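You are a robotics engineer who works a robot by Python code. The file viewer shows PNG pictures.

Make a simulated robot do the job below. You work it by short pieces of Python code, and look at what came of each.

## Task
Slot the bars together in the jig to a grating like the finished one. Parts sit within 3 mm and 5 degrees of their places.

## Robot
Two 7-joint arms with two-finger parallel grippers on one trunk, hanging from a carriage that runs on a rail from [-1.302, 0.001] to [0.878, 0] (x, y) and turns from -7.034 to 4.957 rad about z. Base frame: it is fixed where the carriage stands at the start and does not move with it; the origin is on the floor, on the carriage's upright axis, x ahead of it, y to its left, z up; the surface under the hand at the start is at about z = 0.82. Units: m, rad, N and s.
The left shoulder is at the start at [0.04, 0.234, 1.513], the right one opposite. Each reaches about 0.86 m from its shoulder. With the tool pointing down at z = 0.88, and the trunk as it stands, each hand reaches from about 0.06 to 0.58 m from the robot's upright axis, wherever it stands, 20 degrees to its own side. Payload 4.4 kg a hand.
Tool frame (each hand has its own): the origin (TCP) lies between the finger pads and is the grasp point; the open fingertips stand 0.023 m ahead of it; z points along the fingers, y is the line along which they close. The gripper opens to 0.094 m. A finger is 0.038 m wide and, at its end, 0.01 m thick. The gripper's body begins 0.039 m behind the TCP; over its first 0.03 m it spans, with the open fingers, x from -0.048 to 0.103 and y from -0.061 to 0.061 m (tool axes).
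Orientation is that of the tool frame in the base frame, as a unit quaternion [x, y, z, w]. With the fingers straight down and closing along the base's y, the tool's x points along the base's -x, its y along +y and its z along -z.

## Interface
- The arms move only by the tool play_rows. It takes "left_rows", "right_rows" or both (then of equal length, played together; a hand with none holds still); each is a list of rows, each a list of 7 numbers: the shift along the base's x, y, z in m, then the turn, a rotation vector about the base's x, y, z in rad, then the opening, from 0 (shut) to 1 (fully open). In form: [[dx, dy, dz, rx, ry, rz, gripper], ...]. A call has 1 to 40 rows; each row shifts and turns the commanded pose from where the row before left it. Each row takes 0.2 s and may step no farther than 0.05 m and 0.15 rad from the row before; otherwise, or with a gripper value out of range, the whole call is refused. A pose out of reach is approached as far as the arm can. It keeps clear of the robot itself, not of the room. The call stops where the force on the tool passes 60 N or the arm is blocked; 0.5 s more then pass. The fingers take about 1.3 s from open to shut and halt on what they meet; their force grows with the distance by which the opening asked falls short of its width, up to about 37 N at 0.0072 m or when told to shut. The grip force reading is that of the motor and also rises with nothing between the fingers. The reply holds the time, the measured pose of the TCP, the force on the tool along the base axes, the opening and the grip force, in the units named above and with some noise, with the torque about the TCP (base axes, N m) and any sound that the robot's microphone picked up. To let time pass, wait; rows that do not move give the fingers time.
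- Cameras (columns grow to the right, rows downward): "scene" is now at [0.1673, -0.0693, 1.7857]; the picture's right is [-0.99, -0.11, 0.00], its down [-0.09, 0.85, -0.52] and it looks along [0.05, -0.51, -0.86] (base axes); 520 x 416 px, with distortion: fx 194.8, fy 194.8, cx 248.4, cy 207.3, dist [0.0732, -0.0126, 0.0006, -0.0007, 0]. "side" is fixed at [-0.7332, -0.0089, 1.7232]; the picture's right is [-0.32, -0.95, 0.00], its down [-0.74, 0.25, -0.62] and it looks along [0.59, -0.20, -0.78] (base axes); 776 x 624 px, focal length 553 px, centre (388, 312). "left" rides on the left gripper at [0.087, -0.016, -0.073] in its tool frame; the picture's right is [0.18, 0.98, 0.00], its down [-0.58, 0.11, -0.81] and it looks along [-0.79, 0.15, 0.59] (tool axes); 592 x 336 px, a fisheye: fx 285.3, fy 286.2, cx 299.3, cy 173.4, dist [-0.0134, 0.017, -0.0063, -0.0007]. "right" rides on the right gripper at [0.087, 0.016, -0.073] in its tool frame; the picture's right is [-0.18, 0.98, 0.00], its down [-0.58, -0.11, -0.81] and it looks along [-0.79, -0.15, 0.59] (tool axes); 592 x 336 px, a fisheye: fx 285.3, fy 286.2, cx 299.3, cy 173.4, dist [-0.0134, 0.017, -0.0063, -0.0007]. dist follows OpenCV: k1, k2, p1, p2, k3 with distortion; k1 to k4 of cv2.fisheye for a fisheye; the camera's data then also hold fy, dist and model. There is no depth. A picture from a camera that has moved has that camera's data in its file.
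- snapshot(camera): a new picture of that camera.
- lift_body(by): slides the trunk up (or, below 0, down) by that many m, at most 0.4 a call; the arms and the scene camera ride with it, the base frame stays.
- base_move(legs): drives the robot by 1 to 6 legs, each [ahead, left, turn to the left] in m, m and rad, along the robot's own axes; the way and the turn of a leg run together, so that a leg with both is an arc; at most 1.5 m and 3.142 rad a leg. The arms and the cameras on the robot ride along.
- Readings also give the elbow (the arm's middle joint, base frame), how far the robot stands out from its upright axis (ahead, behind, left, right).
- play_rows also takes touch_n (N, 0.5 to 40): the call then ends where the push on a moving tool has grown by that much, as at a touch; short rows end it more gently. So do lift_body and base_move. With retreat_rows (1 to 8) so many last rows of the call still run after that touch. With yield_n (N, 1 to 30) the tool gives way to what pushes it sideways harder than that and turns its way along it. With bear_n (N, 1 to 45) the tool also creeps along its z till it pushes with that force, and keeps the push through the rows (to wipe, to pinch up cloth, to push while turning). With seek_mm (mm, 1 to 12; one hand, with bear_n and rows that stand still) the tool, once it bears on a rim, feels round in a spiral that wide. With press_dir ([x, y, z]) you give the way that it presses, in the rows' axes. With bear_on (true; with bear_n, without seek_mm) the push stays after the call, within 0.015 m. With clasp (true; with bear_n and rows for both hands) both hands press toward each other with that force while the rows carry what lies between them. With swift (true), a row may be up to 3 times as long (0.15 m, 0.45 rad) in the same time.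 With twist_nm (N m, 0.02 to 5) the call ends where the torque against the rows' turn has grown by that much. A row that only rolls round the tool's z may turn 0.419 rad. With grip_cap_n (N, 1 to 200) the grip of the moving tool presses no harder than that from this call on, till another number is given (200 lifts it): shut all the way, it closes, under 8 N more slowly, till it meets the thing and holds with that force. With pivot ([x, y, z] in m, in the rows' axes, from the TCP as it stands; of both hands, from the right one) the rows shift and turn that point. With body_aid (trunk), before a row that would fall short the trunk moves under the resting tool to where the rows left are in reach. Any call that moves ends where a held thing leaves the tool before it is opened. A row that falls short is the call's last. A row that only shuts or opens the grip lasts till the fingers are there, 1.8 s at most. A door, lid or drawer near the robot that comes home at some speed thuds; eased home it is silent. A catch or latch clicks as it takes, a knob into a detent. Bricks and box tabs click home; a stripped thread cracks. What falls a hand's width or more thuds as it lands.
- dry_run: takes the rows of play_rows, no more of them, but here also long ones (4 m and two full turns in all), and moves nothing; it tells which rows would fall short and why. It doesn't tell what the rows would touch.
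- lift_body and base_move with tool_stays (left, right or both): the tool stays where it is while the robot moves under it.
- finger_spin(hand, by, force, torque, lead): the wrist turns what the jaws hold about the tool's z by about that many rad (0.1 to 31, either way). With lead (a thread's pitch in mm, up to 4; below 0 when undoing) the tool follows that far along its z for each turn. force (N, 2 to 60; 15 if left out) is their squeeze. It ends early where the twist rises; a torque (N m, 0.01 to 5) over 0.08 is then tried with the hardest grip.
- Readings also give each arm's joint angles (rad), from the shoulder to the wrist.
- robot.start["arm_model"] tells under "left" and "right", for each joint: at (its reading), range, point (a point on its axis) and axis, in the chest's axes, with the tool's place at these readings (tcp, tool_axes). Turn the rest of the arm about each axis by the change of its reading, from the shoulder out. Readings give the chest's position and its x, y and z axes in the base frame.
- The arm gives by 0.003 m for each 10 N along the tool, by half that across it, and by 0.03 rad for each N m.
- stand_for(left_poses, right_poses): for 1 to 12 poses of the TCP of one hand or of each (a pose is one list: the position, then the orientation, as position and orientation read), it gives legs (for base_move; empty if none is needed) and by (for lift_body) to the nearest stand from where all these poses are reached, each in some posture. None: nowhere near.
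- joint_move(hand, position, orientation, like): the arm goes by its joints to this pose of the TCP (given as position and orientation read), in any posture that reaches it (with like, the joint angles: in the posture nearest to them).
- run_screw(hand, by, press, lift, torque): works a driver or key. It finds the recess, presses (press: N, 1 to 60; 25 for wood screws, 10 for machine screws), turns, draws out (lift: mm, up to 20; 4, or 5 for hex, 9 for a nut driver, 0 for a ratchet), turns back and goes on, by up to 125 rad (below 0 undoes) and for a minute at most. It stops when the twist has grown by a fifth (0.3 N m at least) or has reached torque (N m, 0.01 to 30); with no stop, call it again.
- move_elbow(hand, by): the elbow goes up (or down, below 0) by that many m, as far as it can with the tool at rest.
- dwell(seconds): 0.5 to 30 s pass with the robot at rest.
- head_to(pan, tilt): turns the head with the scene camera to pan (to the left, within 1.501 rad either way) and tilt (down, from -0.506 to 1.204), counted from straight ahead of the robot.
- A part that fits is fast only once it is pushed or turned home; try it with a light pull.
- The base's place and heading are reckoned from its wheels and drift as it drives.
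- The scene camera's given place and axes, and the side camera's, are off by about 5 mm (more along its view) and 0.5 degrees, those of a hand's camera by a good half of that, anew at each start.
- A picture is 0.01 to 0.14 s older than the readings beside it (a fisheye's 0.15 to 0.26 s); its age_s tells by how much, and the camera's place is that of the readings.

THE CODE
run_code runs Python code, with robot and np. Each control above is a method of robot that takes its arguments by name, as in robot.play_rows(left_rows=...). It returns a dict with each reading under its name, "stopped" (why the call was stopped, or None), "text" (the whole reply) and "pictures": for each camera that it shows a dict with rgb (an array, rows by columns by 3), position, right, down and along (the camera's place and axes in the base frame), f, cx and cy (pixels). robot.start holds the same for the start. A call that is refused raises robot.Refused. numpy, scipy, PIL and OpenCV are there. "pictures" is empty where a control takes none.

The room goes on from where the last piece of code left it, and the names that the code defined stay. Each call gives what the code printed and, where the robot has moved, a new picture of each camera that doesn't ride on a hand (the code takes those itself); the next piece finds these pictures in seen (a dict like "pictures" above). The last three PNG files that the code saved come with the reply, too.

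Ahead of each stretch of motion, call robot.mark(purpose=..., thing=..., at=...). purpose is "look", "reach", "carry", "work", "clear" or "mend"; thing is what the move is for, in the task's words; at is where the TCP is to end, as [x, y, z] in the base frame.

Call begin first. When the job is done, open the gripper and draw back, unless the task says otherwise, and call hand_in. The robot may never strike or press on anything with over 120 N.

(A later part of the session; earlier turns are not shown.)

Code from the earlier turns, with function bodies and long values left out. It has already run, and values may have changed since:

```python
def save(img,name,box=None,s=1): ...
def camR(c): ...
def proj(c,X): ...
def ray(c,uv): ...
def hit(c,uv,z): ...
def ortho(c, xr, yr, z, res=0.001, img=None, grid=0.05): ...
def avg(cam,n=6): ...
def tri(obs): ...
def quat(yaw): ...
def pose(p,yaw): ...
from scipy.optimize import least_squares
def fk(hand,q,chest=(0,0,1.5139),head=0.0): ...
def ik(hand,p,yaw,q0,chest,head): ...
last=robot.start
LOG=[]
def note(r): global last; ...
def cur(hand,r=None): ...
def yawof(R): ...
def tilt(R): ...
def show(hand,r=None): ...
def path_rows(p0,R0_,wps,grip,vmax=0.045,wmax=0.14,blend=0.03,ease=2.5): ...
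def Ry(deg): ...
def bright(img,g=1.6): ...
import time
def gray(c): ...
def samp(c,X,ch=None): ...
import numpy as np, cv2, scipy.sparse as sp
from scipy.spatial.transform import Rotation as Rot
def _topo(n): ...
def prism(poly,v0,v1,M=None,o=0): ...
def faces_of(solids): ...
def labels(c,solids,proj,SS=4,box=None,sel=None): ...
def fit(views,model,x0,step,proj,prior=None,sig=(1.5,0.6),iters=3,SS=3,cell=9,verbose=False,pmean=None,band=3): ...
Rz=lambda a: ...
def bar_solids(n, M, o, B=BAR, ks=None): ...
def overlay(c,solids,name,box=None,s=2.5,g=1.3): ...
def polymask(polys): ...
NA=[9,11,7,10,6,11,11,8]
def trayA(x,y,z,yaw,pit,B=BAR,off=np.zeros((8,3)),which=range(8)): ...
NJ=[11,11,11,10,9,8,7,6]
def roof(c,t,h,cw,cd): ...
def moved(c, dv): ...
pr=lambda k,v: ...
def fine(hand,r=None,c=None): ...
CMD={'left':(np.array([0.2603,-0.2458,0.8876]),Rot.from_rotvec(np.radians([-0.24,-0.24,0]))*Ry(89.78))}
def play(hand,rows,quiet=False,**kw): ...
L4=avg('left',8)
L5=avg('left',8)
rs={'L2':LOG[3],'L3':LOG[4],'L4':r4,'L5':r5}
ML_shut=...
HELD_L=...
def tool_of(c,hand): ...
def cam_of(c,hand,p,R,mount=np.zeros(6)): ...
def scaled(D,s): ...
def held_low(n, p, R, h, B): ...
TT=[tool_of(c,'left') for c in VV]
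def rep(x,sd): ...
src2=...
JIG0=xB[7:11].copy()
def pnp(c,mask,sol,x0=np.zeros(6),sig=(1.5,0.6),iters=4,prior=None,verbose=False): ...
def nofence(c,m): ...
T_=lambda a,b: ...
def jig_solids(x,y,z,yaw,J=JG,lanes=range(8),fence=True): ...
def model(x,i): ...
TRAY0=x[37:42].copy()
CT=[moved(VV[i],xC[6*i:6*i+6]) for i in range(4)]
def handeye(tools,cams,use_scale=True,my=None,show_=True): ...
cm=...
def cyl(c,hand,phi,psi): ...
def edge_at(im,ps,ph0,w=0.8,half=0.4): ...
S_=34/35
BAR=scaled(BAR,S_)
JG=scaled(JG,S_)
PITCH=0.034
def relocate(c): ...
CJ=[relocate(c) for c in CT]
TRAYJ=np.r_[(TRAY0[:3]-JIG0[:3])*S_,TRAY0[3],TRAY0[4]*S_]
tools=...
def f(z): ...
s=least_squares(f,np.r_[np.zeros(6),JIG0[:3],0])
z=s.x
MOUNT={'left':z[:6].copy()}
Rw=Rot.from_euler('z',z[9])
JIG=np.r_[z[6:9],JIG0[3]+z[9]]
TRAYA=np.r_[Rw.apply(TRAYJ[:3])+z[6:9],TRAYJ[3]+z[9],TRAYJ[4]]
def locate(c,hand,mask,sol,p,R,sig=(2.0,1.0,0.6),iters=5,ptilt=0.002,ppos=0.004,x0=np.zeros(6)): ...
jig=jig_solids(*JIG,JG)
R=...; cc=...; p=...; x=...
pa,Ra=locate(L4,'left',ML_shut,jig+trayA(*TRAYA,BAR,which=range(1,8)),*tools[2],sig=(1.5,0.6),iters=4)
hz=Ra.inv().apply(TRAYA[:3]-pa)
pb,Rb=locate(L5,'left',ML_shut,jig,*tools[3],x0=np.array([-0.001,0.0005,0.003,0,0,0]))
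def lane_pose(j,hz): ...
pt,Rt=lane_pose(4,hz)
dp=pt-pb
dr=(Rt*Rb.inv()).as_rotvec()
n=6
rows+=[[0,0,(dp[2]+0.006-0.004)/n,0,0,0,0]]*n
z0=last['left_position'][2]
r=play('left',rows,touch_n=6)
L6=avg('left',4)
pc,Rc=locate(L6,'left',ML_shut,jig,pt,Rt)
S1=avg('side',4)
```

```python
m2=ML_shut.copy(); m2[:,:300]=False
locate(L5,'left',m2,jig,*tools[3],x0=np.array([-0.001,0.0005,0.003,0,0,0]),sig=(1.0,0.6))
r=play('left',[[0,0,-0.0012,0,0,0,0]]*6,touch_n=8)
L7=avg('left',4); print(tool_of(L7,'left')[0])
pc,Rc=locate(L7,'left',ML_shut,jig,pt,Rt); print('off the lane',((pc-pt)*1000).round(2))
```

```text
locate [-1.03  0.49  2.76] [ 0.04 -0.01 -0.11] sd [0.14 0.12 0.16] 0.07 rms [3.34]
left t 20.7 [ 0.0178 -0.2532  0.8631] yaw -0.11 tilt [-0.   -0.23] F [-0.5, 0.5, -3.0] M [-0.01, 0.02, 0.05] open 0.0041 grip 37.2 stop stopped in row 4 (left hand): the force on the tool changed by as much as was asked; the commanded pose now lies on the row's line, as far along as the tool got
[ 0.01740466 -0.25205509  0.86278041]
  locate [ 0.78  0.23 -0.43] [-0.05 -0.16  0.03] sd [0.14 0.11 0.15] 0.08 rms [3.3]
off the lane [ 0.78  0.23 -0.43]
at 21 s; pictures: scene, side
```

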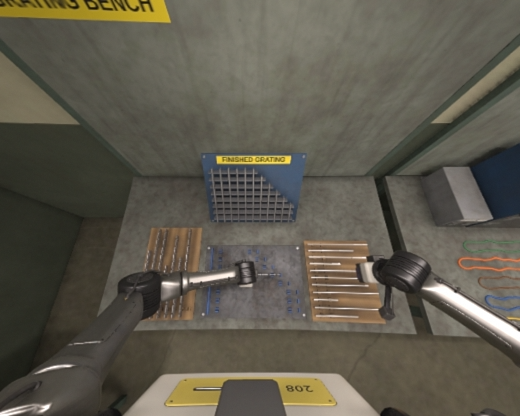

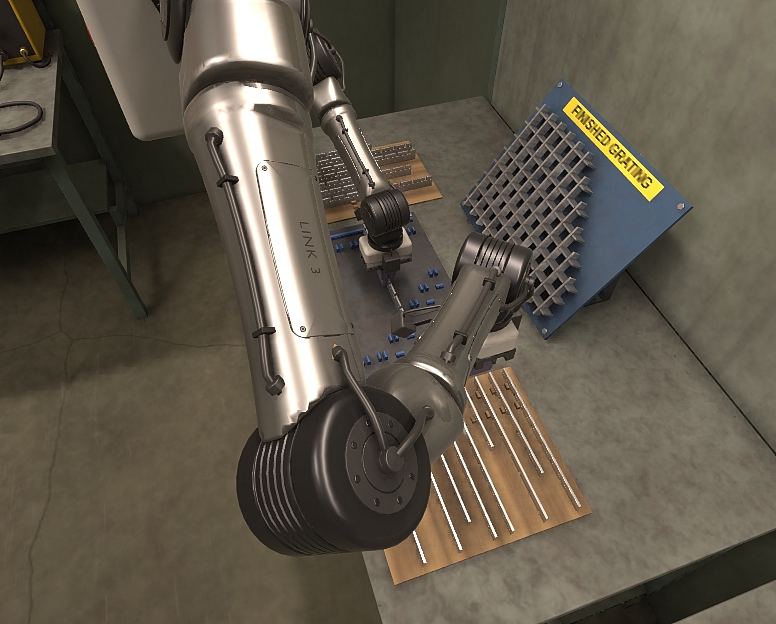

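```python
r7=last
c7=cam_of(L7,'left',pc,Rc,MOUNT['left'])
Rw0=Rot.from_euler('z',JIG[3]-JIG0[3]); c7j=dict(c7); c7j['position']=Rw0.inv().apply(c7['position']-JIG[:3])
for k in ('right','down','along'): c7j[k]=Rw0.inv().apply(c7[k])
cams=CJ+[c7j]
tl=[(0.5*TT[i][0]+0.5*cur('left',rs[k])[0],TT[i][1]) for i,k in enumerate(['L2','L3','L4','L5'])]+[(0.5*tool_of(L7,'left')[0]+0.5*cur('left',r7)[0],tool_of(L7,'left')[1])]
dirs=[np.array([0.74,0.55,-0.39]),np.array([0,-0.1,-1.]),np.zeros(3),np.array([0,0,-1.]),np.zeros(3)]
def f(z):
    m=z[:6]; Rw=Rot.from_euler('z',z[9]); o=[]
    for i,((p,R),c) in enumerate(zip(tl,cams)):
        cp=cam_of(c,'left',p-dirs[i]*z[11+i],R,m); pos=Rw.apply(c['position']*(1+z[10]))+z[6:9]
        o+=list((pos-cp['position'])/0.0005)+list((Rw*Rot.from_matrix(camR(c).T)*Rot.from_matrix(camR(cp).T).inv()).as_rotvec()/0.0015)
    o+=list(m[:3]/0.002)+[m[3]/0.001,m[4]/0.005,(m[5]+0.0066)/0.0005,(m[1]-0.0021)/0.0002]+list((z[11:]-0.003)/0.003)
    return np.array(o)
s=least_squares(f,np.r_[np.zeros(6),JIG[:3],0,0,np.zeros(5)]); z=s.x; sd=np.sqrt(np.diag(np.linalg.inv(s.jac.T@s.jac)))
print((z*1000).round(2)); print((sd*1000).round(2)); print((s.fun[:30].reshape(-1,6)*([0.5]*3+[1.5]*3)).round(1))
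print([robot.snapshot(camera='left')['pictures']['left']['age_s'] for _ in range(5)])
```

```text
[  -0.01    2.03    0.08   -1.39    0.49   -6.61  158.49 -117.07  831.38    7.84   -1.33    0.14    1.9     3.      4.7     3.  ]
[0.34 0.19 2.   0.56 0.66 0.5  0.29 0.34 2.06 0.83 2.71 0.57 0.57 3.   0.57 3.  ]
[[-0.1  0.4  0.2 -1.4 -1.9  1.8]
 [-0.4 -0.7  0.   1.  -1.1  0.5]
 [ 0.3  0.1  0.   1.1 -0.6 -1. ]
 [-0.4 -0.2  0.   1.2 -0.9 -2.8]
 [ 0.5  0.3 -0.3 -0.8  1.6  1.5]]
[0.196, 0.196, 0.196, 0.196, 0.196]
at 21 s; pictures: none, as the robot has not moved
```

```python
MOUNT['left']=z[:6].copy(); Rw=Rot.from_euler('z',z[9])
JIG=np.r_[z[6:9],JIG0[3]+z[9]]; TRAYA=np.r_[Rw.apply(TRAYJ[:3])+z[6:9],TRAYJ[3]+z[9],TRAYJ[4]]
jig=jig_solids(*JIG,JG); print(JIG.round(5),TRAYA.round(5))
CMD['left']=(np.array([0.0185,-0.2533,0.8632]),Rot.from_rotvec(np.radians([0.03,-0.05,0.29]))*Ry(-0.4))
def play(hand,rows,quiet=False,**kw):
    r=note(robot.play_rows(**{hand+'_rows':rows},**kw))
    if not quiet: show(hand)
    p,R=CMD[hand]; pm,Rm=cur(hand)
    if not r['stopped']:
        for w in rows: p=p+np.array(w[:3]); R=Rot.from_rotvec(w[3:6])*R
    else:
        # the command lies on the rows' path, as far as the tool got
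        best=(1e9,p,R)
        for w in rows:
            for t in np.linspace(0,1,21):
                q=p+t*np.array(w[:3]); e=np.linalg.norm(q-pm)
                if e<best[0]: best=(e,q,Rot.from_rotvec(t*np.array(w[3:6]))*R)
            p=p+np.array(w[:3]); R=Rot.from_rotvec(w[3:6])*R
        _,p,R=best
    CMD[hand]=(p,R)
    if not quiet: print('   meas-cmd mm',((pm-p)*1000).round(1),'deg',np.degrees((Rm*R.inv()).as_rotvec()).round(2))
    return r
def show(hand,r=None):
    r=r or last; p,R=cur(hand,r)
    print(hand,'t %.1f'%r['t'],p.round(4),'yaw %.2f'%np.degrees(yawof(R)),'F',r[hand+'_force'],'M',r[hand+'_moment'],'open',r[hand+'_opening'],'grip',r[hand+'_finger_force'],'|',(r['stopped'] or '')[:75],[l for l in r['text'].split('\n') if 'sound' in l or 'hear' in l])
still=lambda g,n=1:[[0,0,0,0,0,0,g]]*n
inTray=set(range(1,8)); inJig={4}
def trayA_mid(i): return TRAYA[:3]+Rz(TRAYA[3])@np.array([i*TRAYA[4],-((NA[i]-1)/2-4)*PITCH,0])
Mx=np.diag([-1,-1,1.])
def laid(js):
    out=[]
    for j in js: out+=bar_solids(NJ[j],Rz(JIG[3])@Mx,JIG[:3]+Rz(JIG[3])@np.array([0,-j*PITCH,BAR['H']]),BAR)
    return out
def pick_low(i):
    global HZ
    p,R=CMD['left']; g=trayA_mid(i)+[0,0,0.004]; Rg=Ry(90+np.degrees(TRAYA[3]))
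    robot.mark(purpose='clear',thing='lower bar in its lane',at=list(p+[0,0,0.04]))
    play('left',still(0.2),quiet=True)
    robot.mark(purpose='reach',thing='%d-slot lower bar'%NA[i],at=list(g))
    rows=path_rows(p,R,[(np.r_[p[:2],0.915],R),(np.r_[g[:2],0.915],Rg),(g,Rg)],0.2,blend=0.022)
    play('left',rows+still(0.2)+still(0.0))
    c=avg('left',4); rest=sorted(inTray-{i})
    pa,Ra=locate(c,'left',ML_shut,jig+laid(inJig)+trayA(*TRAYA,BAR,which=rest),*CMD['left'],sig=(1.5,0.6),iters=4)
    HZ=Ra.inv().apply(trayA_mid(i)-pa); print('held',(HZ*1000).round(2))
    inTray.discard(i); return c,pa,Ra
c,pa,Ra=pick_low(1)
overlay(cam_of(c,'left',pa,Ra,MOUNT['left']),jig+laid(inJig)+trayA(*TRAYA,BAR,which=range(1,8)),'a.png',(0,0,592,230),2.5)
```

```text
[ 0.15849 -0.11707  0.83138 -0.00187] [ 0.26301 -0.24299  0.85641 -0.00011  0.02904]
left t 25.5 [ 0.2913 -0.2771  0.8604] yaw 90.00 F [-0.6, -0.1, 0.1] M [0.03, 0.05, 0.04] open 0.004 grip 36.9 |  []
   meas-cmd mm [-0.7 -0.1 -0. ] deg [0.32 0.16 0.01]
  locate [ 0.31 -0.43  1.23] [ 0.32  0.17 -0.16] sd [0.02 0.02 0.01] 0.01 rms [6.68]
held [ 0.4  -0.29  5.24]
at 26 s; pictures: scene, side, a.png
```

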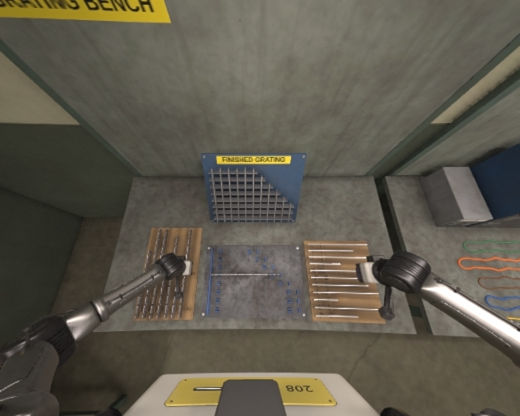

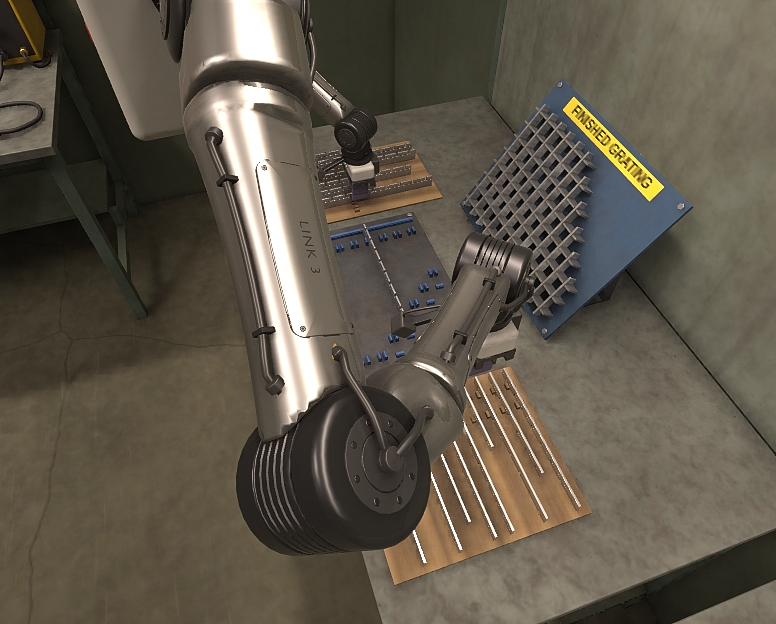

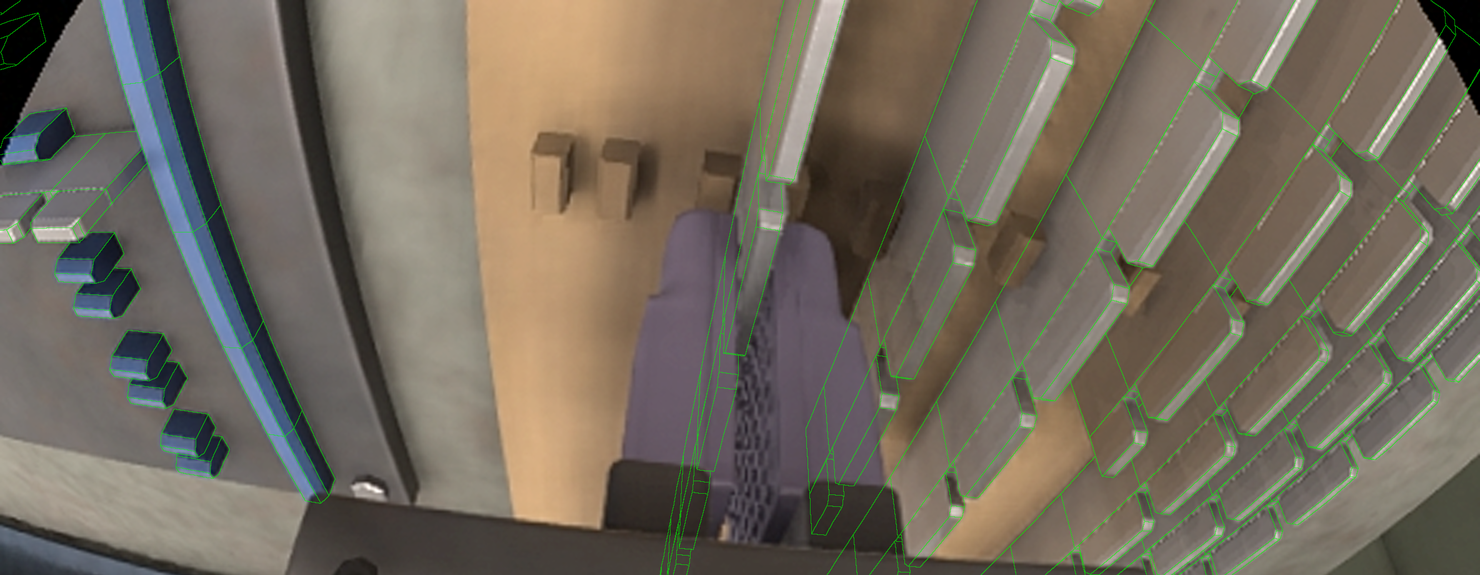

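```python
def held_pitch(Ra): return (Ra.inv()*Ry(90+np.degrees(TRAYA[3]))).as_rotvec()[1]
def lane_pose(j,hz,pitch=0):
    R=Ry(np.degrees(JIG[3]))*Rot.from_rotvec([0,-pitch,0]); mid=JIG[:3]+Rz(JIG[3])@np.array([-(NJ[j]-1)/2*PITCH,-j*PITCH,BAR['H']])
    return mid-R.apply([hz[0],0,hz[2]]),R
def place_low(j,Ra):
    pt,Rt=lane_pose(j,HZ,held_pitch(Ra)); p,R=CMD['left']; hov=pt+[0,0,0.021]
    robot.mark(purpose='carry',thing='%d-slot lower bar'%NJ[j],at=list(pt))
    rows=path_rows(p,R,[(np.r_[p[:2],0.928],R),(np.r_[hov[:2],0.928],Rt),(hov,Rt)],0.0,blend=0.022)
    play('left',rows+still(0.0,2))
    c=avg('left',4); sol=jig+laid(inJig)
    pb,Rb=locate(c,'left',ML_held,sol,0.5*(CMD['left'][0]+cur('left')[0]),tool_of(c,'left')[1],ppos=0.0015)
    dp=pt-pb; dr=(Rt*Rb.inv()).as_rotvec(); print('  move',(dp*1000).round(2),np.degrees(dr).round(2))
    if np.abs(dp[:2]).max()>0.004 or np.abs(dr).max()>0.015: return c,False
    rows=[[dp[0]/2,dp[1]/2,-0.003,*(dr/2),0]]*2
    n=5; rows+=[[0,0,(dp[2]+0.006-0.004)/n,0,0,0,0]]*n
    z0=last['left_position'][2]; r=play('left',rows,touch_n=6); sank=z0-r['left_position'][2]
    print('  sank %.1f of %.1f'%(sank*1000,-dp[2]*1000))
    c=avg('left',4); pc,Rc=locate(c,'left',ML_held,sol,pt,Rt,ppos=0.002)
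    ok=abs(sank+dp[2])<0.002 and abs(pc[2]-pt[2])<0.002
    if ok: inJig.add(j)
    return c,ok
ML_held=ML_shut&polymask([[(775,0),(862,0),(800,235),(728,235)]])
c,ok=place_low(2,Ra); print(ok)
save(bright(c['rgb'][:240],1.3),'a.png',None,2)
```

```text
left t 29.0 [-0.0123 -0.1843  0.8877] yaw -0.11 F [1.0, 0.0, -3.8] M [-0.01, 0.02, 0.01] open 0.0035 grip 37.3 |  []
   meas-cmd mm [-0.2  0.5  0.1] deg [-0.11 -0.14 -0.01]
  locate [-0.74 -1.07  0.2 ] [ 0.27 -0.37  0.18] sd [0.06 0.05 0.09] 0.02 rms [5.94]
  move [  0.86   0.85 -21.24] [-0.21  0.38 -0.22]
left t 31.2 [-0.0116 -0.1852  0.8646] yaw -0.23 F [-0.9, 0.4, -3.3] M [0.01, -0.02, 0.26] open 0.0035 grip 37.3 | stopped in row 7 (left hand): the force on the tool changed by as much as w []
   meas-cmd mm [-0.4 -1.3 -0.1] deg [-0.02 -0.52  0.1 ]
  sank 23.1 of 21.2
  locate [-0.31 -0.24  0.26] [ 0.19 -0.29  0.17] sd [0.05 0.06 0.08] 0.02 rms [6.09]
True
at 31 s; pictures: scene, side, a.png
```

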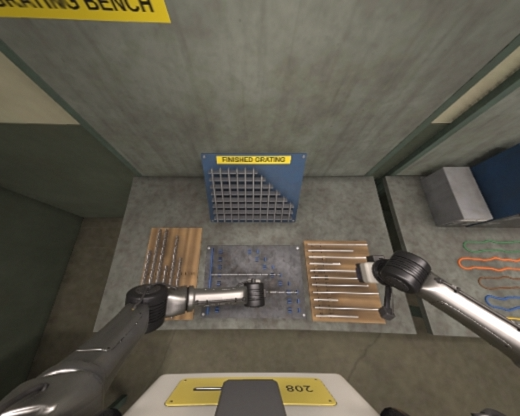

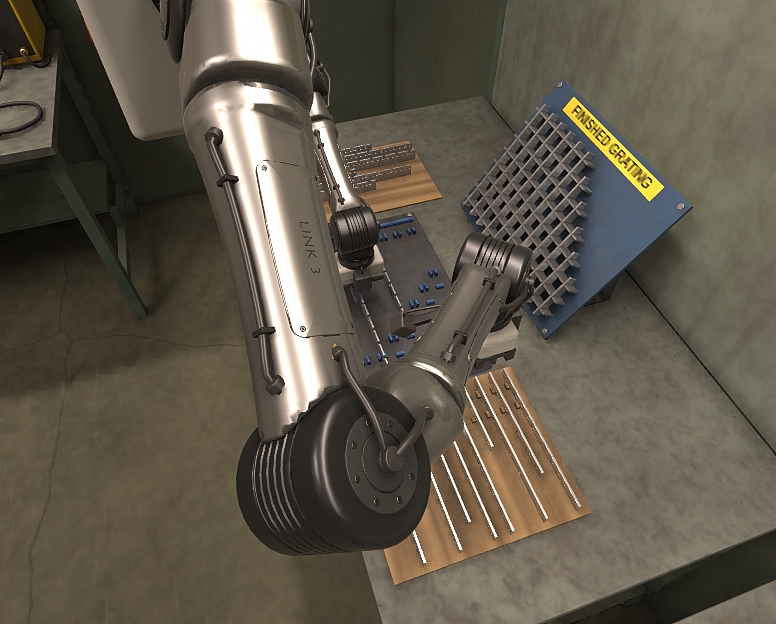

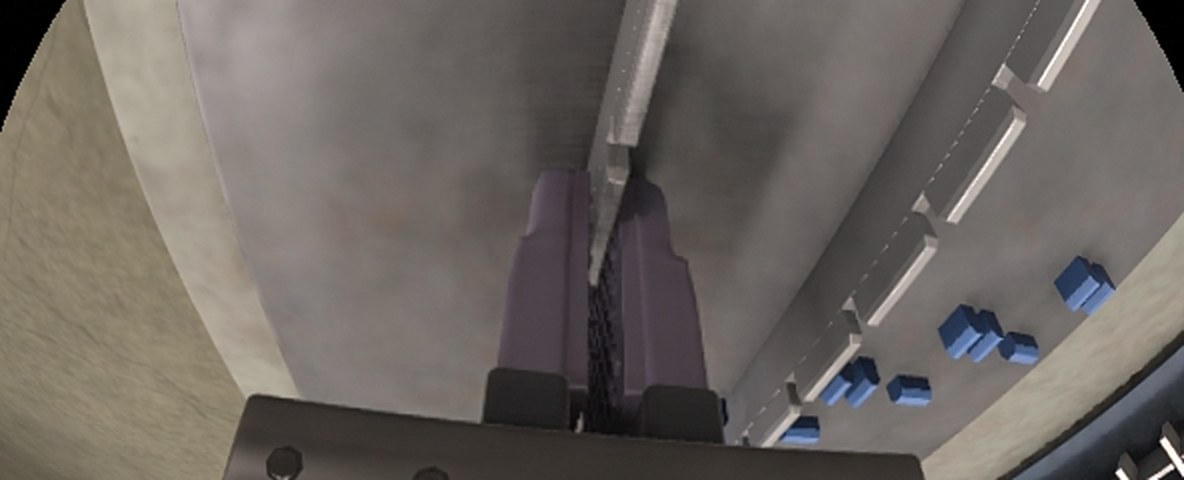

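```python
def locate(c,hand,mask,sol,p,R,sig=(2.0,1.0,0.6),iters=5,ptilt=0.0001,pyaw=0.0001,ppos=0.004,x0=np.zeros(6),own=True):
    """tool pose in the model's frame, from a hand picture; the turn is mostly taken from the camera's readings"""
    if own: R=tool_of(c,hand)[1]
    st=np.r_[[0.0003]*3,[0.002]*3]; mk=lambda x:(p+x[:3],Rot.from_rotvec(x[3:])*R)
    x,sd,out,rms=fit([(c,mask)],lambda x,i:(cam_of(c,hand,*mk(x),MOUNT[hand]),sol),x0,st,proj,prior=np.r_[[ppos]*3,ptilt,ptilt,pyaw],pmean=np.zeros(6),sig=sig,iters=iters)
    print('  locate',(x[:3]*1000).round(2),np.degrees(x[3:]).round(2),'rms',rms)
    return mk(x)
c,pa,Ra=pick_low(2)
assert abs(last['left_opening']-0.004)<0.0012 and np.abs(HZ[:2]).max()<0.003
c,ok=place_low(6,Ra); print(ok)
save(bright(c['rgb'][:240],1.3),'a.png',None,2)
```

```text
left t 36.6 [ 0.321  -0.2081  0.861 ] yaw 90.00 F [-0.4, 0.1, -0.7] M [-0.06, -0.01, 0.01] open 0.0037 grip 37.0 |  []
   meas-cmd mm [-0.1  0.9  0.6] deg [0.   0.16 0.01]
  locate [-1.3  -1.67 -0.14] [-0.    0.    0.01] rms [9.14]
held [1.68 1.33 3.84]
left t 40.2 [ 0.0535 -0.3199  0.8881] yaw 0.00 F [-0.7, 0.0, -2.7] M [0.02, 0.01, -0.03] open 0.0037 grip 37.2 |  []
   meas-cmd mm [-0.9  1.   1.9] deg [-0.   -0.16  0.11]
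  locate [-0.18 -0.28  1.85] [ 0.   -0.01 -0.  ] rms [7.8]
  move [  0.65  -0.2  -23.79] [-0.06  0.2   0.03]
left t 41.9 [ 0.0563 -0.3216  0.8707] yaw 0.00 F [0.3, -0.7, -2.1] M [-0.01, 0.01, 0.03] open 0.0037 grip 37.0 | stopped in row 6 (left hand): the force on the tool changed by as much as w []
   meas-cmd mm [ 1.2 -0.5  0.1] deg [ 0.06 -0.01  0.08]
  sank 17.4 of 23.8
  locate [ 0.68 -0.59 -1.37] [-0.   -0.01  0.  ] rms [10.69]
False
at 42 s; pictures: scene, side, a.png
```

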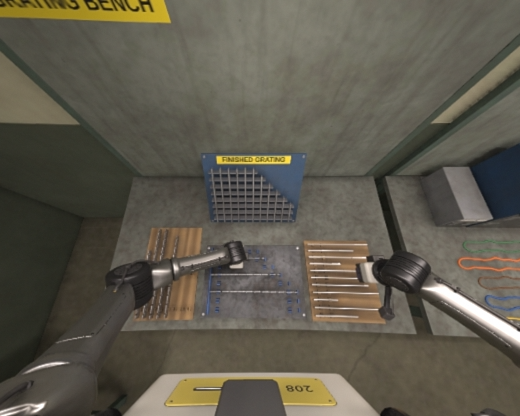

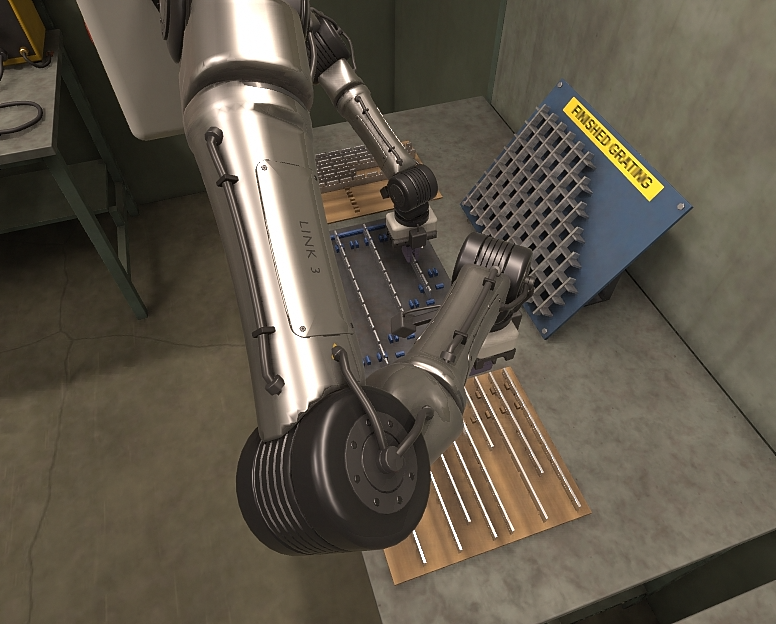

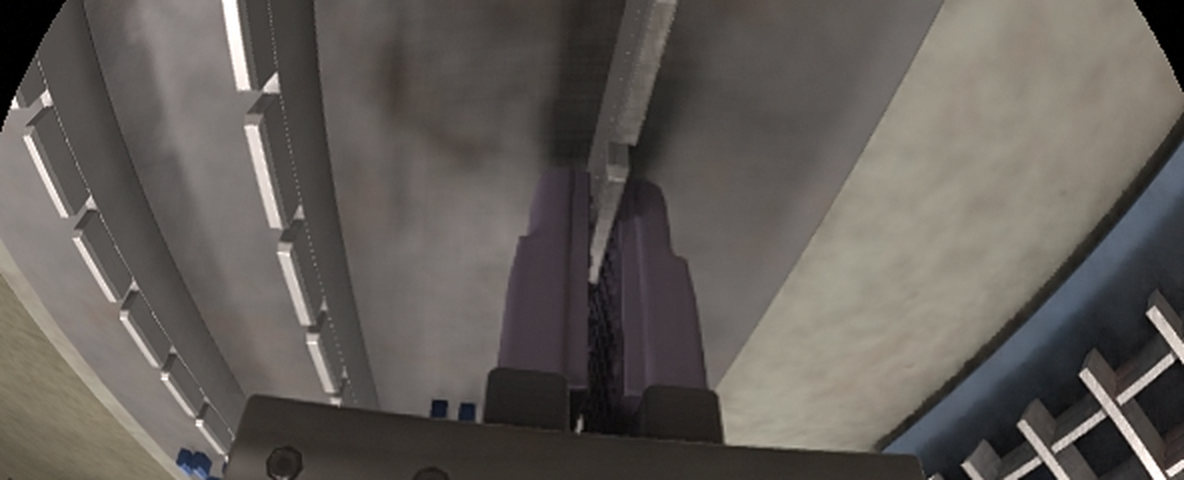

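```python
c8=c; sol=jig+laid(inJig); pt,Rt=lane_pose(6,HZ,held_pitch(Ra))
pm=cur('left')[0]; print('target',pt.round(4),'cam-based',tool_of(c8,'left')[0].round(4),np.degrees(tilt(tool_of(c8,'left')[1])).round(2),np.degrees(yawof(tool_of(c8,'left')[1])).round(2))
for pt_ in (0.0001,0.002):
    pc,Rc=locate(c8,'left',ML_held,sol,pm,None,ptilt=pt_,pyaw=pt_,iters=8); print('  off the lane',((pc-pt)*1000).round(2))
overlay(cam_of(c8,'left',pc,Rc,MOUNT['left']),sol,'a.png',(0,0,300,240),4)
S1=avg('side',4); save(bright(S1['rgb'],1.3),'b.png',(370,195,460,325),8)
```

```text
target [ 0.0544 -0.3209  0.8652] cam-based [ 0.0559 -0.3215  0.8723] [ 0.05  0.41 -0.  ] -0.08
  locate [-0.82  0.1   2.12] [ 0.   -0.01  0.  ] rms [7.73]
  off the lane [ 1.04 -0.62  7.59]
  locate [-1.23  0.13  1.78] [ 0.17 -0.3  -0.13] rms [7.55]
  off the lane [ 0.63 -0.59  7.25]
at 42 s; pictures: a.png, b.png
```

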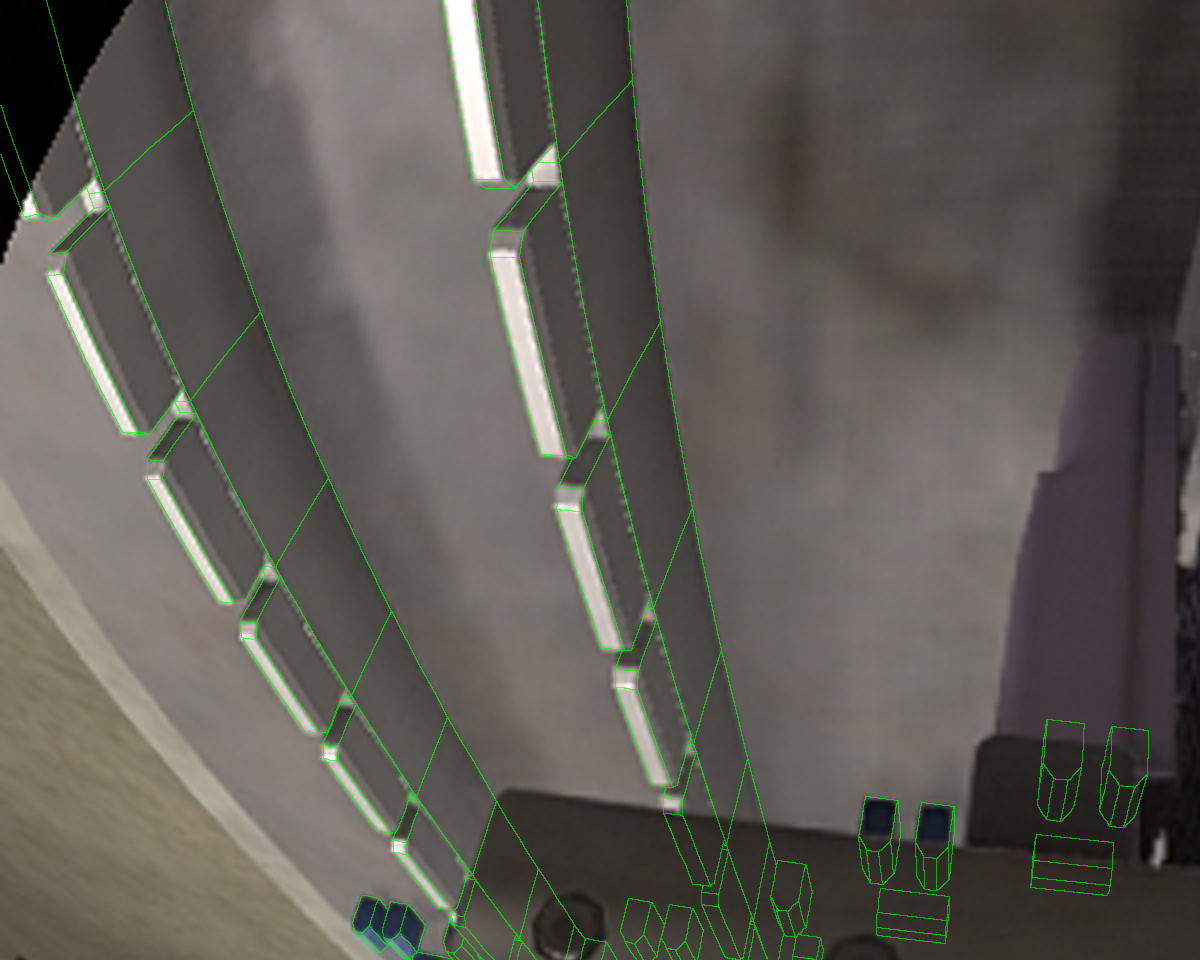

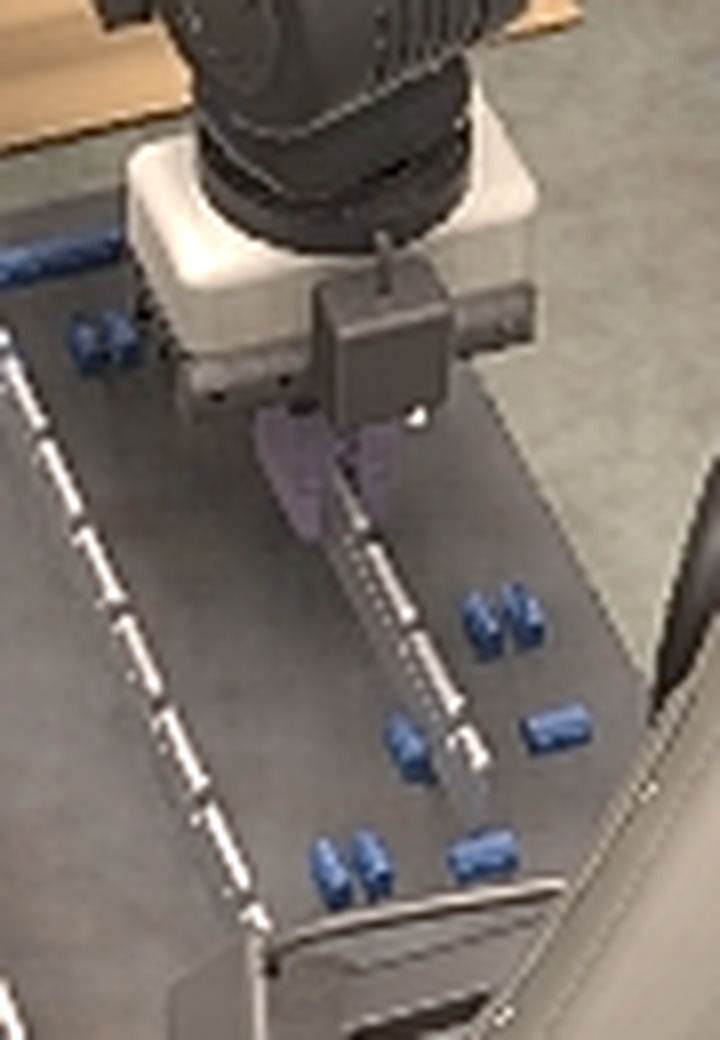

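```python
z0=last['left_position'][2]
rows=[[-0.0009,0.0005,-0.001,0,-0.002,0,0]]+[[0,0,-0.003,0,0,0,0]]*4
r=play('left',rows,touch_n=10); print('sank',z0-r['left_position'][2])
c=avg('left',4); pc,Rc=locate(c,'left',ML_held,sol,cur('left')[0],None,ptilt=0.0005,pyaw=0.0005,iters=8); print('  off the lane',((pc-pt)*1000).round(2))
```

```text
left t 43.4 [ 0.0559 -0.3216  0.8658] yaw -0.11 F [2.9, 0.2, 0.2] M [-0.03, 0.11, 0.0] open 0.0037 grip 37.1 | stopped in row 5 (left hand): the force on the tool changed by as much as w []
   meas-cmd mm [ 1.7 -1.   0.1] deg [ 0.06 -0.47 -0.03]
sank 0.0049000000000000155
  locate [-0.9   0.17  1.82] [ 0.03 -0.18  0.03] rms [8.27]
  off the lane [ 0.56 -0.55  2.39]
at 43 s; pictures: scene, side
```

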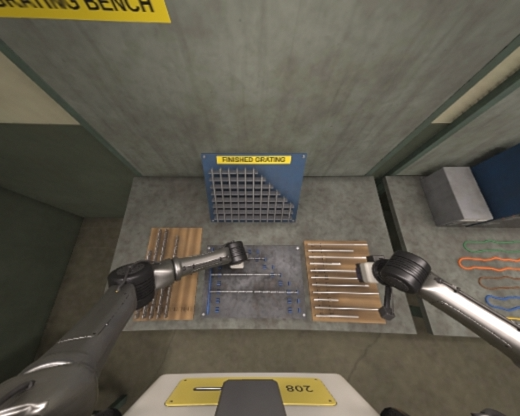

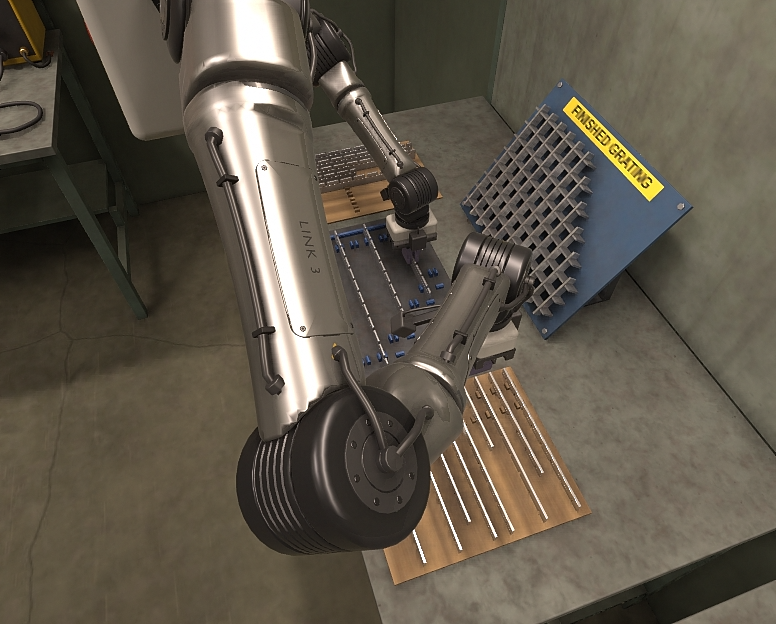

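```python
inJig.add(6)
src3=src2.replace("        ex=np.sqrt(max(sg**2-0.6**2,0))","        ex=np.sqrt(max(sg**2-0.6**2,0)); band=int(max(3,round(2*sg))); cell=int(max(9,8*sg)); SS=SS0 if sg<1.9 else 2").replace("    out={}\n","    out={}; SS0=SS\n")
exec(src3)
def guess(c,hand): return (CMD[hand][0]+cur(hand)[0]+tool_of(c,hand)[0])/3
def locate(c,hand,mask,sol,p,R=None,sig=(3.5,2.0,1.0,0.6),iters=5,ptilt=0.0005,pyaw=0.0005,ppos=0.003,x0=np.zeros(6),say=True):
    R=tool_of(c,hand)[1]
    st=np.r_[[0.0003]*3,[0.002]*3]; mk=lambda x:(p+x[:3],Rot.from_rotvec(x[3:])*R)
    x,sd,out,rms=fit([(c,mask)],lambda x,i:(cam_of(c,hand,*mk(x),MOUNT[hand]),sol),x0,st,proj,prior=np.r_[[ppos]*3,ptilt,ptilt,pyaw],pmean=np.zeros(6),sig=sig,iters=iters)
    if say: print('  locate',(x[:3]*1000).round(2),np.degrees(x[3:]).round(2),'rms',rms)
    return mk(x)
sol=jig+laid({2,4})
t0=time.time()
for dv in ([0,0,-0.004],[0.003,0.002,0.002],[-0.003,-0.002,0]):
    q,_=locate(c,'left',ML_held,sol,pc+dv); print(((q-pc)*1000).round(2),round(time.time()-t0))
```

```text
locate [ 0.02 -0.02  4.03] [ 0.02 -0.18  0.03] rms [8.29]
[ 0.02 -0.02  0.03] 5
  locate [-6.27  0.55 -0.96] [-0.08 -0.06  0.04] rms [9.97]
[-3.27  2.55  1.04] 10
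  locate [3.04 1.93 0.08] [ 0.02 -0.16  0.03] rms [8.31]
[ 0.04 -0.07  0.08] 15
at 43 s; pictures: none, as the robot has not moved
```

```python
PICS=[]
def locate(c,hand,mask,sol,p=None,R=None,ptilt=0.0005,pyaw=0.0005,ppos=0.003,say=True):
    R=tool_of(c,hand)[1]; p=guess(c,hand) if p is None else p
    st=np.r_[[0.0003]*3,[0.002]*3]; mk=lambda x:(p+x[:3],Rot.from_rotvec(x[3:])*R); res=[]
    for x0,sig in [([0,0,0],(2.0,1.0,0.6)),([0,0,0.0015],(1.0,0.6)),([0,0,0],(3.5,2.0,1.0,0.6))]:
        x,sd,out,rms=fit([(c,mask)],lambda x,i:(cam_of(c,hand,*mk(x),MOUNT[hand]),sol),np.r_[x0,0,0,0],st,proj,prior=np.r_[[ppos]*3,ptilt,ptilt,pyaw],pmean=np.zeros(6),sig=sig,iters=5)
        res.append((rms[0],x))
        if len(res)==2 and np.abs(res[0][1]-res[1][1])[:3].max()<0.0003: break
    rms,x=min(res,key=lambda a:a[0])
    if say: print('  locate',(x[:3]*1000).round(2),np.degrees(x[3:]).round(2),'rms',[a for a,_ in res])
    return mk(x)
def shot(hand,tag,n=4):
    c=avg(hand,n); PICS.append((tag,c,LOG[-1],CMD[hand])); return c
def pick_low(i):
    global HZ
    p,R=CMD['left']; g=trayA_mid(i)+[0,0,0.004]; Rg=Ry(90+np.degrees(TRAYA[3]))
    robot.mark(purpose='clear',thing='lower bar in its lane',at=list(p+[0,0,0.04]))
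    play('left',still(0.2),quiet=True)
    robot.mark(purpose='reach',thing='%d-slot lower bar'%NA[i],at=list(g))
    rows=path_rows(p,R,[(np.r_[p[:2],0.915],R),(np.r_[g[:2],0.915],Rg),(g,Rg)],0.2,blend=0.022)
    play('left',rows+still(0.2)+still(0.0))
    c=shot('left','pick%d'%i); rest=sorted(inTray-{i})
    pa,Ra=locate(c,'left',ML_held,jig+laid(inJig)+trayA(*TRAYA,BAR,which=rest))
    HZ=Ra.inv().apply(trayA_mid(i)-pa); print('held',(HZ*1000).round(2))
    inTray.discard(i); return c,pa,Ra
def place_low(j,Ra):
    pt,Rt=lane_pose(j,HZ,held_pitch(Ra)); p,R=CMD['left']; hov=pt+[0,0,0.021]
    robot.mark(purpose='carry',thing='%d-slot lower bar'%NJ[j],at=list(pt))
    rows=path_rows(p,R,[(np.r_[p[:2],0.928],R),(np.r_[hov[:2],0.928],Rt),(hov,Rt)],0.0,blend=0.022)
    play('left',rows+still(0.0,2))
    c=shot('left','hover%d'%j); sol=jig+laid(inJig)
    pb,Rb=locate(c,'left',ML_held,sol)
    dp=pt-pb; dr=(Rt*tool_of(c,'left')[1].inv()).as_rotvec()*0.7; print('  move',(dp*1000).round(2),np.degrees(dr).round(2))
    if np.abs(dp[:2]).max()>0.004 or np.abs(dr).max()>0.015: return c,False
    rows=[[dp[0]/2,dp[1]/2,-0.003,*(dr/2),0]]*2
    n=6; rows+=[[0,0,(dp[2]+0.006-0.005)/n,0,0,0,0]]*n
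    z0=last['left_position'][2]; r=play('left',rows,touch_n=10); sank=z0-r['left_position'][2]
    c=shot('left','down%d'%j); pc,Rc=locate(c,'left',ML_held,sol)
    print('  sank %.1f of %.1f'%(sank*1000,-dp[2]*1000),'off the lane',((pc-pt)*1000).round(2))
    ok=abs(pc[2]-pt[2])<0.0015
    if ok: inJig.add(j)
    return c,ok
c,pa,Ra=pick_low(3)
assert abs(last['left_opening']-0.004)<0.0012 and np.abs(HZ[:2]).max()<0.003
c,ok=place_low(3,Ra); print(ok)
```

```text
left t 48.5 [ 0.3499 -0.2603  0.8623] yaw 89.84 F [-1.3, -0.5, -0.3] M [0.02, 0.07, 0.11] open 0.0037 grip 37.6 |  []
   meas-cmd mm [-0.2 -0.3  1.9] deg [-0.08  0.08 -0.16]
  locate [ 0.96 -1.05  0.66] [ 0.01 -0.02 -0.07] rms [6.69, 6.67]
held [ 1.65 -0.72  5.63]
left t 52.2 [ 0.0039 -0.2183  0.887 ] yaw -0.00 F [-0.2, -0.1, -2.8] M [0.01, 0.01, -0.01] open 0.0037 grip 37.1 |  []
   meas-cmd mm [ 0.2  0.5 -1. ] deg [-0.11  0.13  0.11]
  locate [-0.03 -1.07  2.1 ] [ 0.18 -0.1   0.  ] rms [6.78, 6.72]
  move [  0.47   1.41 -22.87] [-0.03 -0.13 -0.04]
left t 54.5 [ 0.0049 -0.219   0.8664] yaw -0.11 F [0.3, -0.3, -2.4] M [-0.03, 0.03, 0.11] open 0.0037 grip 36.9 | stopped in row 8 (left hand): the force on the tool changed by as much as w []
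   meas-cmd mm [ 0.8 -1.6  0.1] deg [-0.08  0.14  0.03]
  locate [ 0.13 -0.61  0.77] [ 0.18 -0.11 -0.02] rms [7.13, 7.17]
  sank 20.6 of 22.9 off the lane [ 0.63 -0.22 -0.08]
True
at 55 s; pictures: scene, side
```

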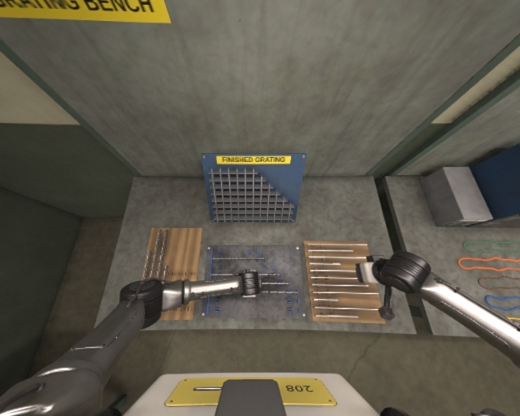

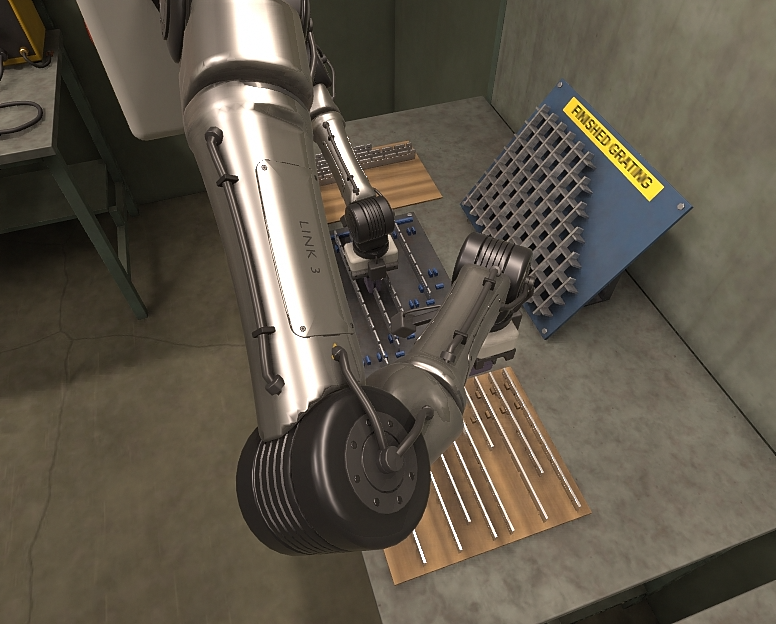

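```python
c,pa,Ra=pick_low(4)
assert abs(last['left_opening']-0.004)<0.0012 and np.abs(HZ[:2]).max()<0.003
c,ok=place_low(7,Ra); print(ok)
```

```text
left t 59.4 [ 0.3787 -0.1933  0.8598] yaw 89.92 F [0.2, 0.8, 0.0] M [0.02, -0.02, 0.01] open 0.0039 grip 37.3 |  []
   meas-cmd mm [-0.5 -1.3 -0.6] deg [ 0.08  0.08 -0.07]
  locate [ 0.49 -2.02  0.34] [ 0.06 -0.13  0.11] rms [6.93, 6.93]
held [ 3.55 -0.27  4.04]
Traceback (most recent call last):
  File "code43", line 3, in <module>
    assert abs(last['left_opening']-0.004)<0.0012 and np.abs(HZ[:2]).max()<0.003
           ^^^^^^^^^^^^^^^^^^^^^^^^^^^^^^^^^^^^^^^^^^^^^^^^^^^^^^^^^^^^^^^^^^^^^
AssertionError
at 59 s; pictures: scene, side
```

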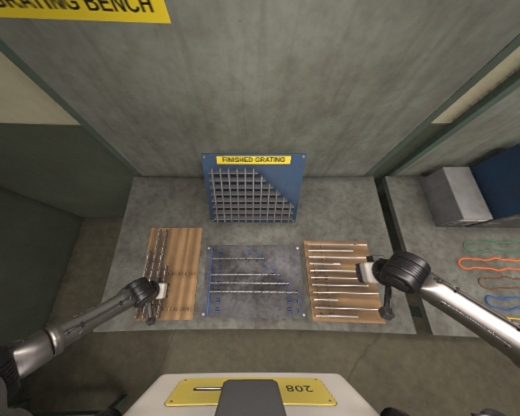

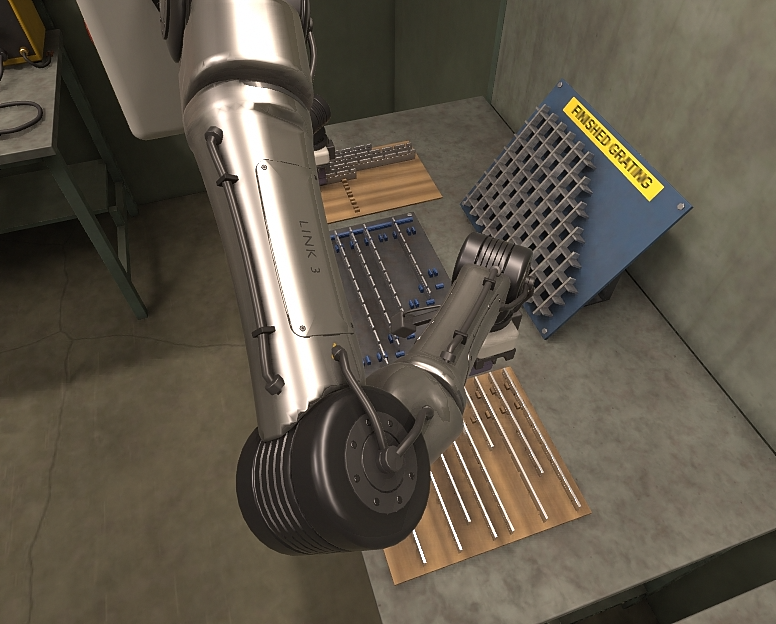

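```python
def held_fit(c,n,pa,Ra,HZ):
    cc=cam_of(c,'left',pa,Ra,MOUNT['left']); pit=held_pitch(Ra); res=[]
    for a in (-0.001,0.001):
        x,sd,out,rms=fit([(c,HELD_L)],lambda h,i:(cc,held_low(n,pa,Ra,[h[0],HZ[2],pit,h[1],0,0],BAR)),[HZ[0]+a,0],np.array([0.0003,0.0002]),proj,prior=[0.004,0.001],sig=(1.5,0.6),iters=6,SS=4); res.append((rms[0],x))
    print('  held by its own slot',[(a,(b*1000).round(2)) for a,b in res]); return min(res,key=lambda a:a[0])[1],cc
h,cc=held_fit(c,6,pa,Ra,HZ)
overlay(cc,trayA(*TRAYA,BAR,which=range(4,8)),'a.png',(270,0,520,170),5)
tag,c3,_,_=[q for q in PICS if q[0]=='pick3'][0]
```

```text
held by its own slot [(10.04, array([3.33, 0.07])), (9.95, array([3.35, 0.05]))]
at 59 s; pictures: a.png
```

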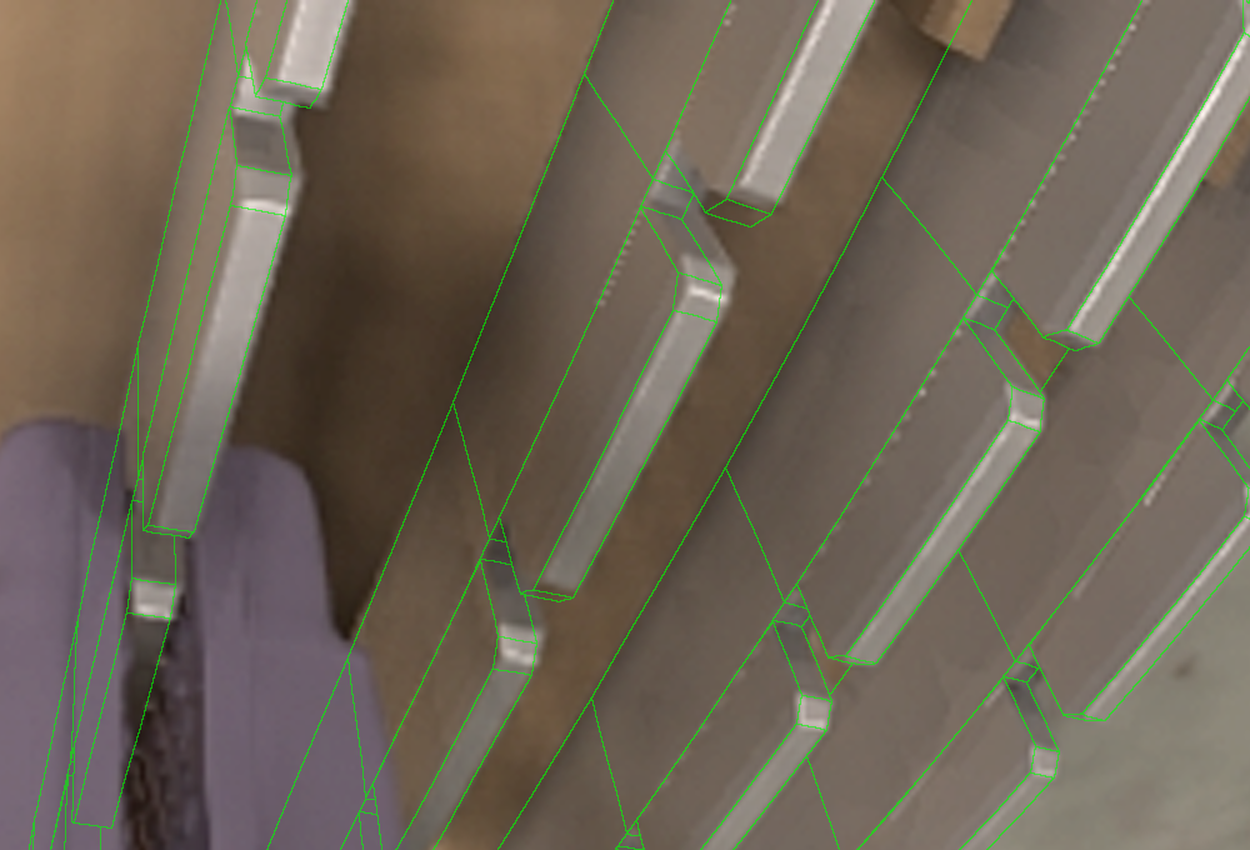

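```python
HZ[0]=h[0]
c,ok=place_low(7,Ra); print(ok)
```

```text
left t 63.1 [ 0.0685 -0.3546  0.885 ] yaw -0.34 F [0.5, -0.4, -1.4] M [0.05, -0.01, 0.04] open 0.0039 grip 36.9 |  []
   meas-cmd mm [-1.2  0.3 -1.4] deg [-0.23 -0.09 -0.24]
  locate [-0.26 -0.49  0.1 ] [ 0.27 -0.04  0.  ] rms [8.5, 8.54]
  move [  1.1    0.58 -20.69] [0.11 0.04 0.21]
left t 65.5 [ 0.0705 -0.3546  0.8659] yaw -0.23 F [-0.3, 0.4, -2.4] M [-0.01, -0.01, 0.05] open 0.0039 grip 37.4 | stopped in row 8 (left hand): the force on the tool changed by as much as w []
   meas-cmd mm [-0.3 -0.3 -0.1] deg [-0.34 -0.13 -0.34]
  locate [-0.63  0.67 -0.98] [ 0.14 -0.18 -0.05] rms [8.61, 8.64]
  sank 19.1 of 20.7 off the lane [-0.21  0.34 -0.47]
True
at 65 s; pictures: scene, side
```

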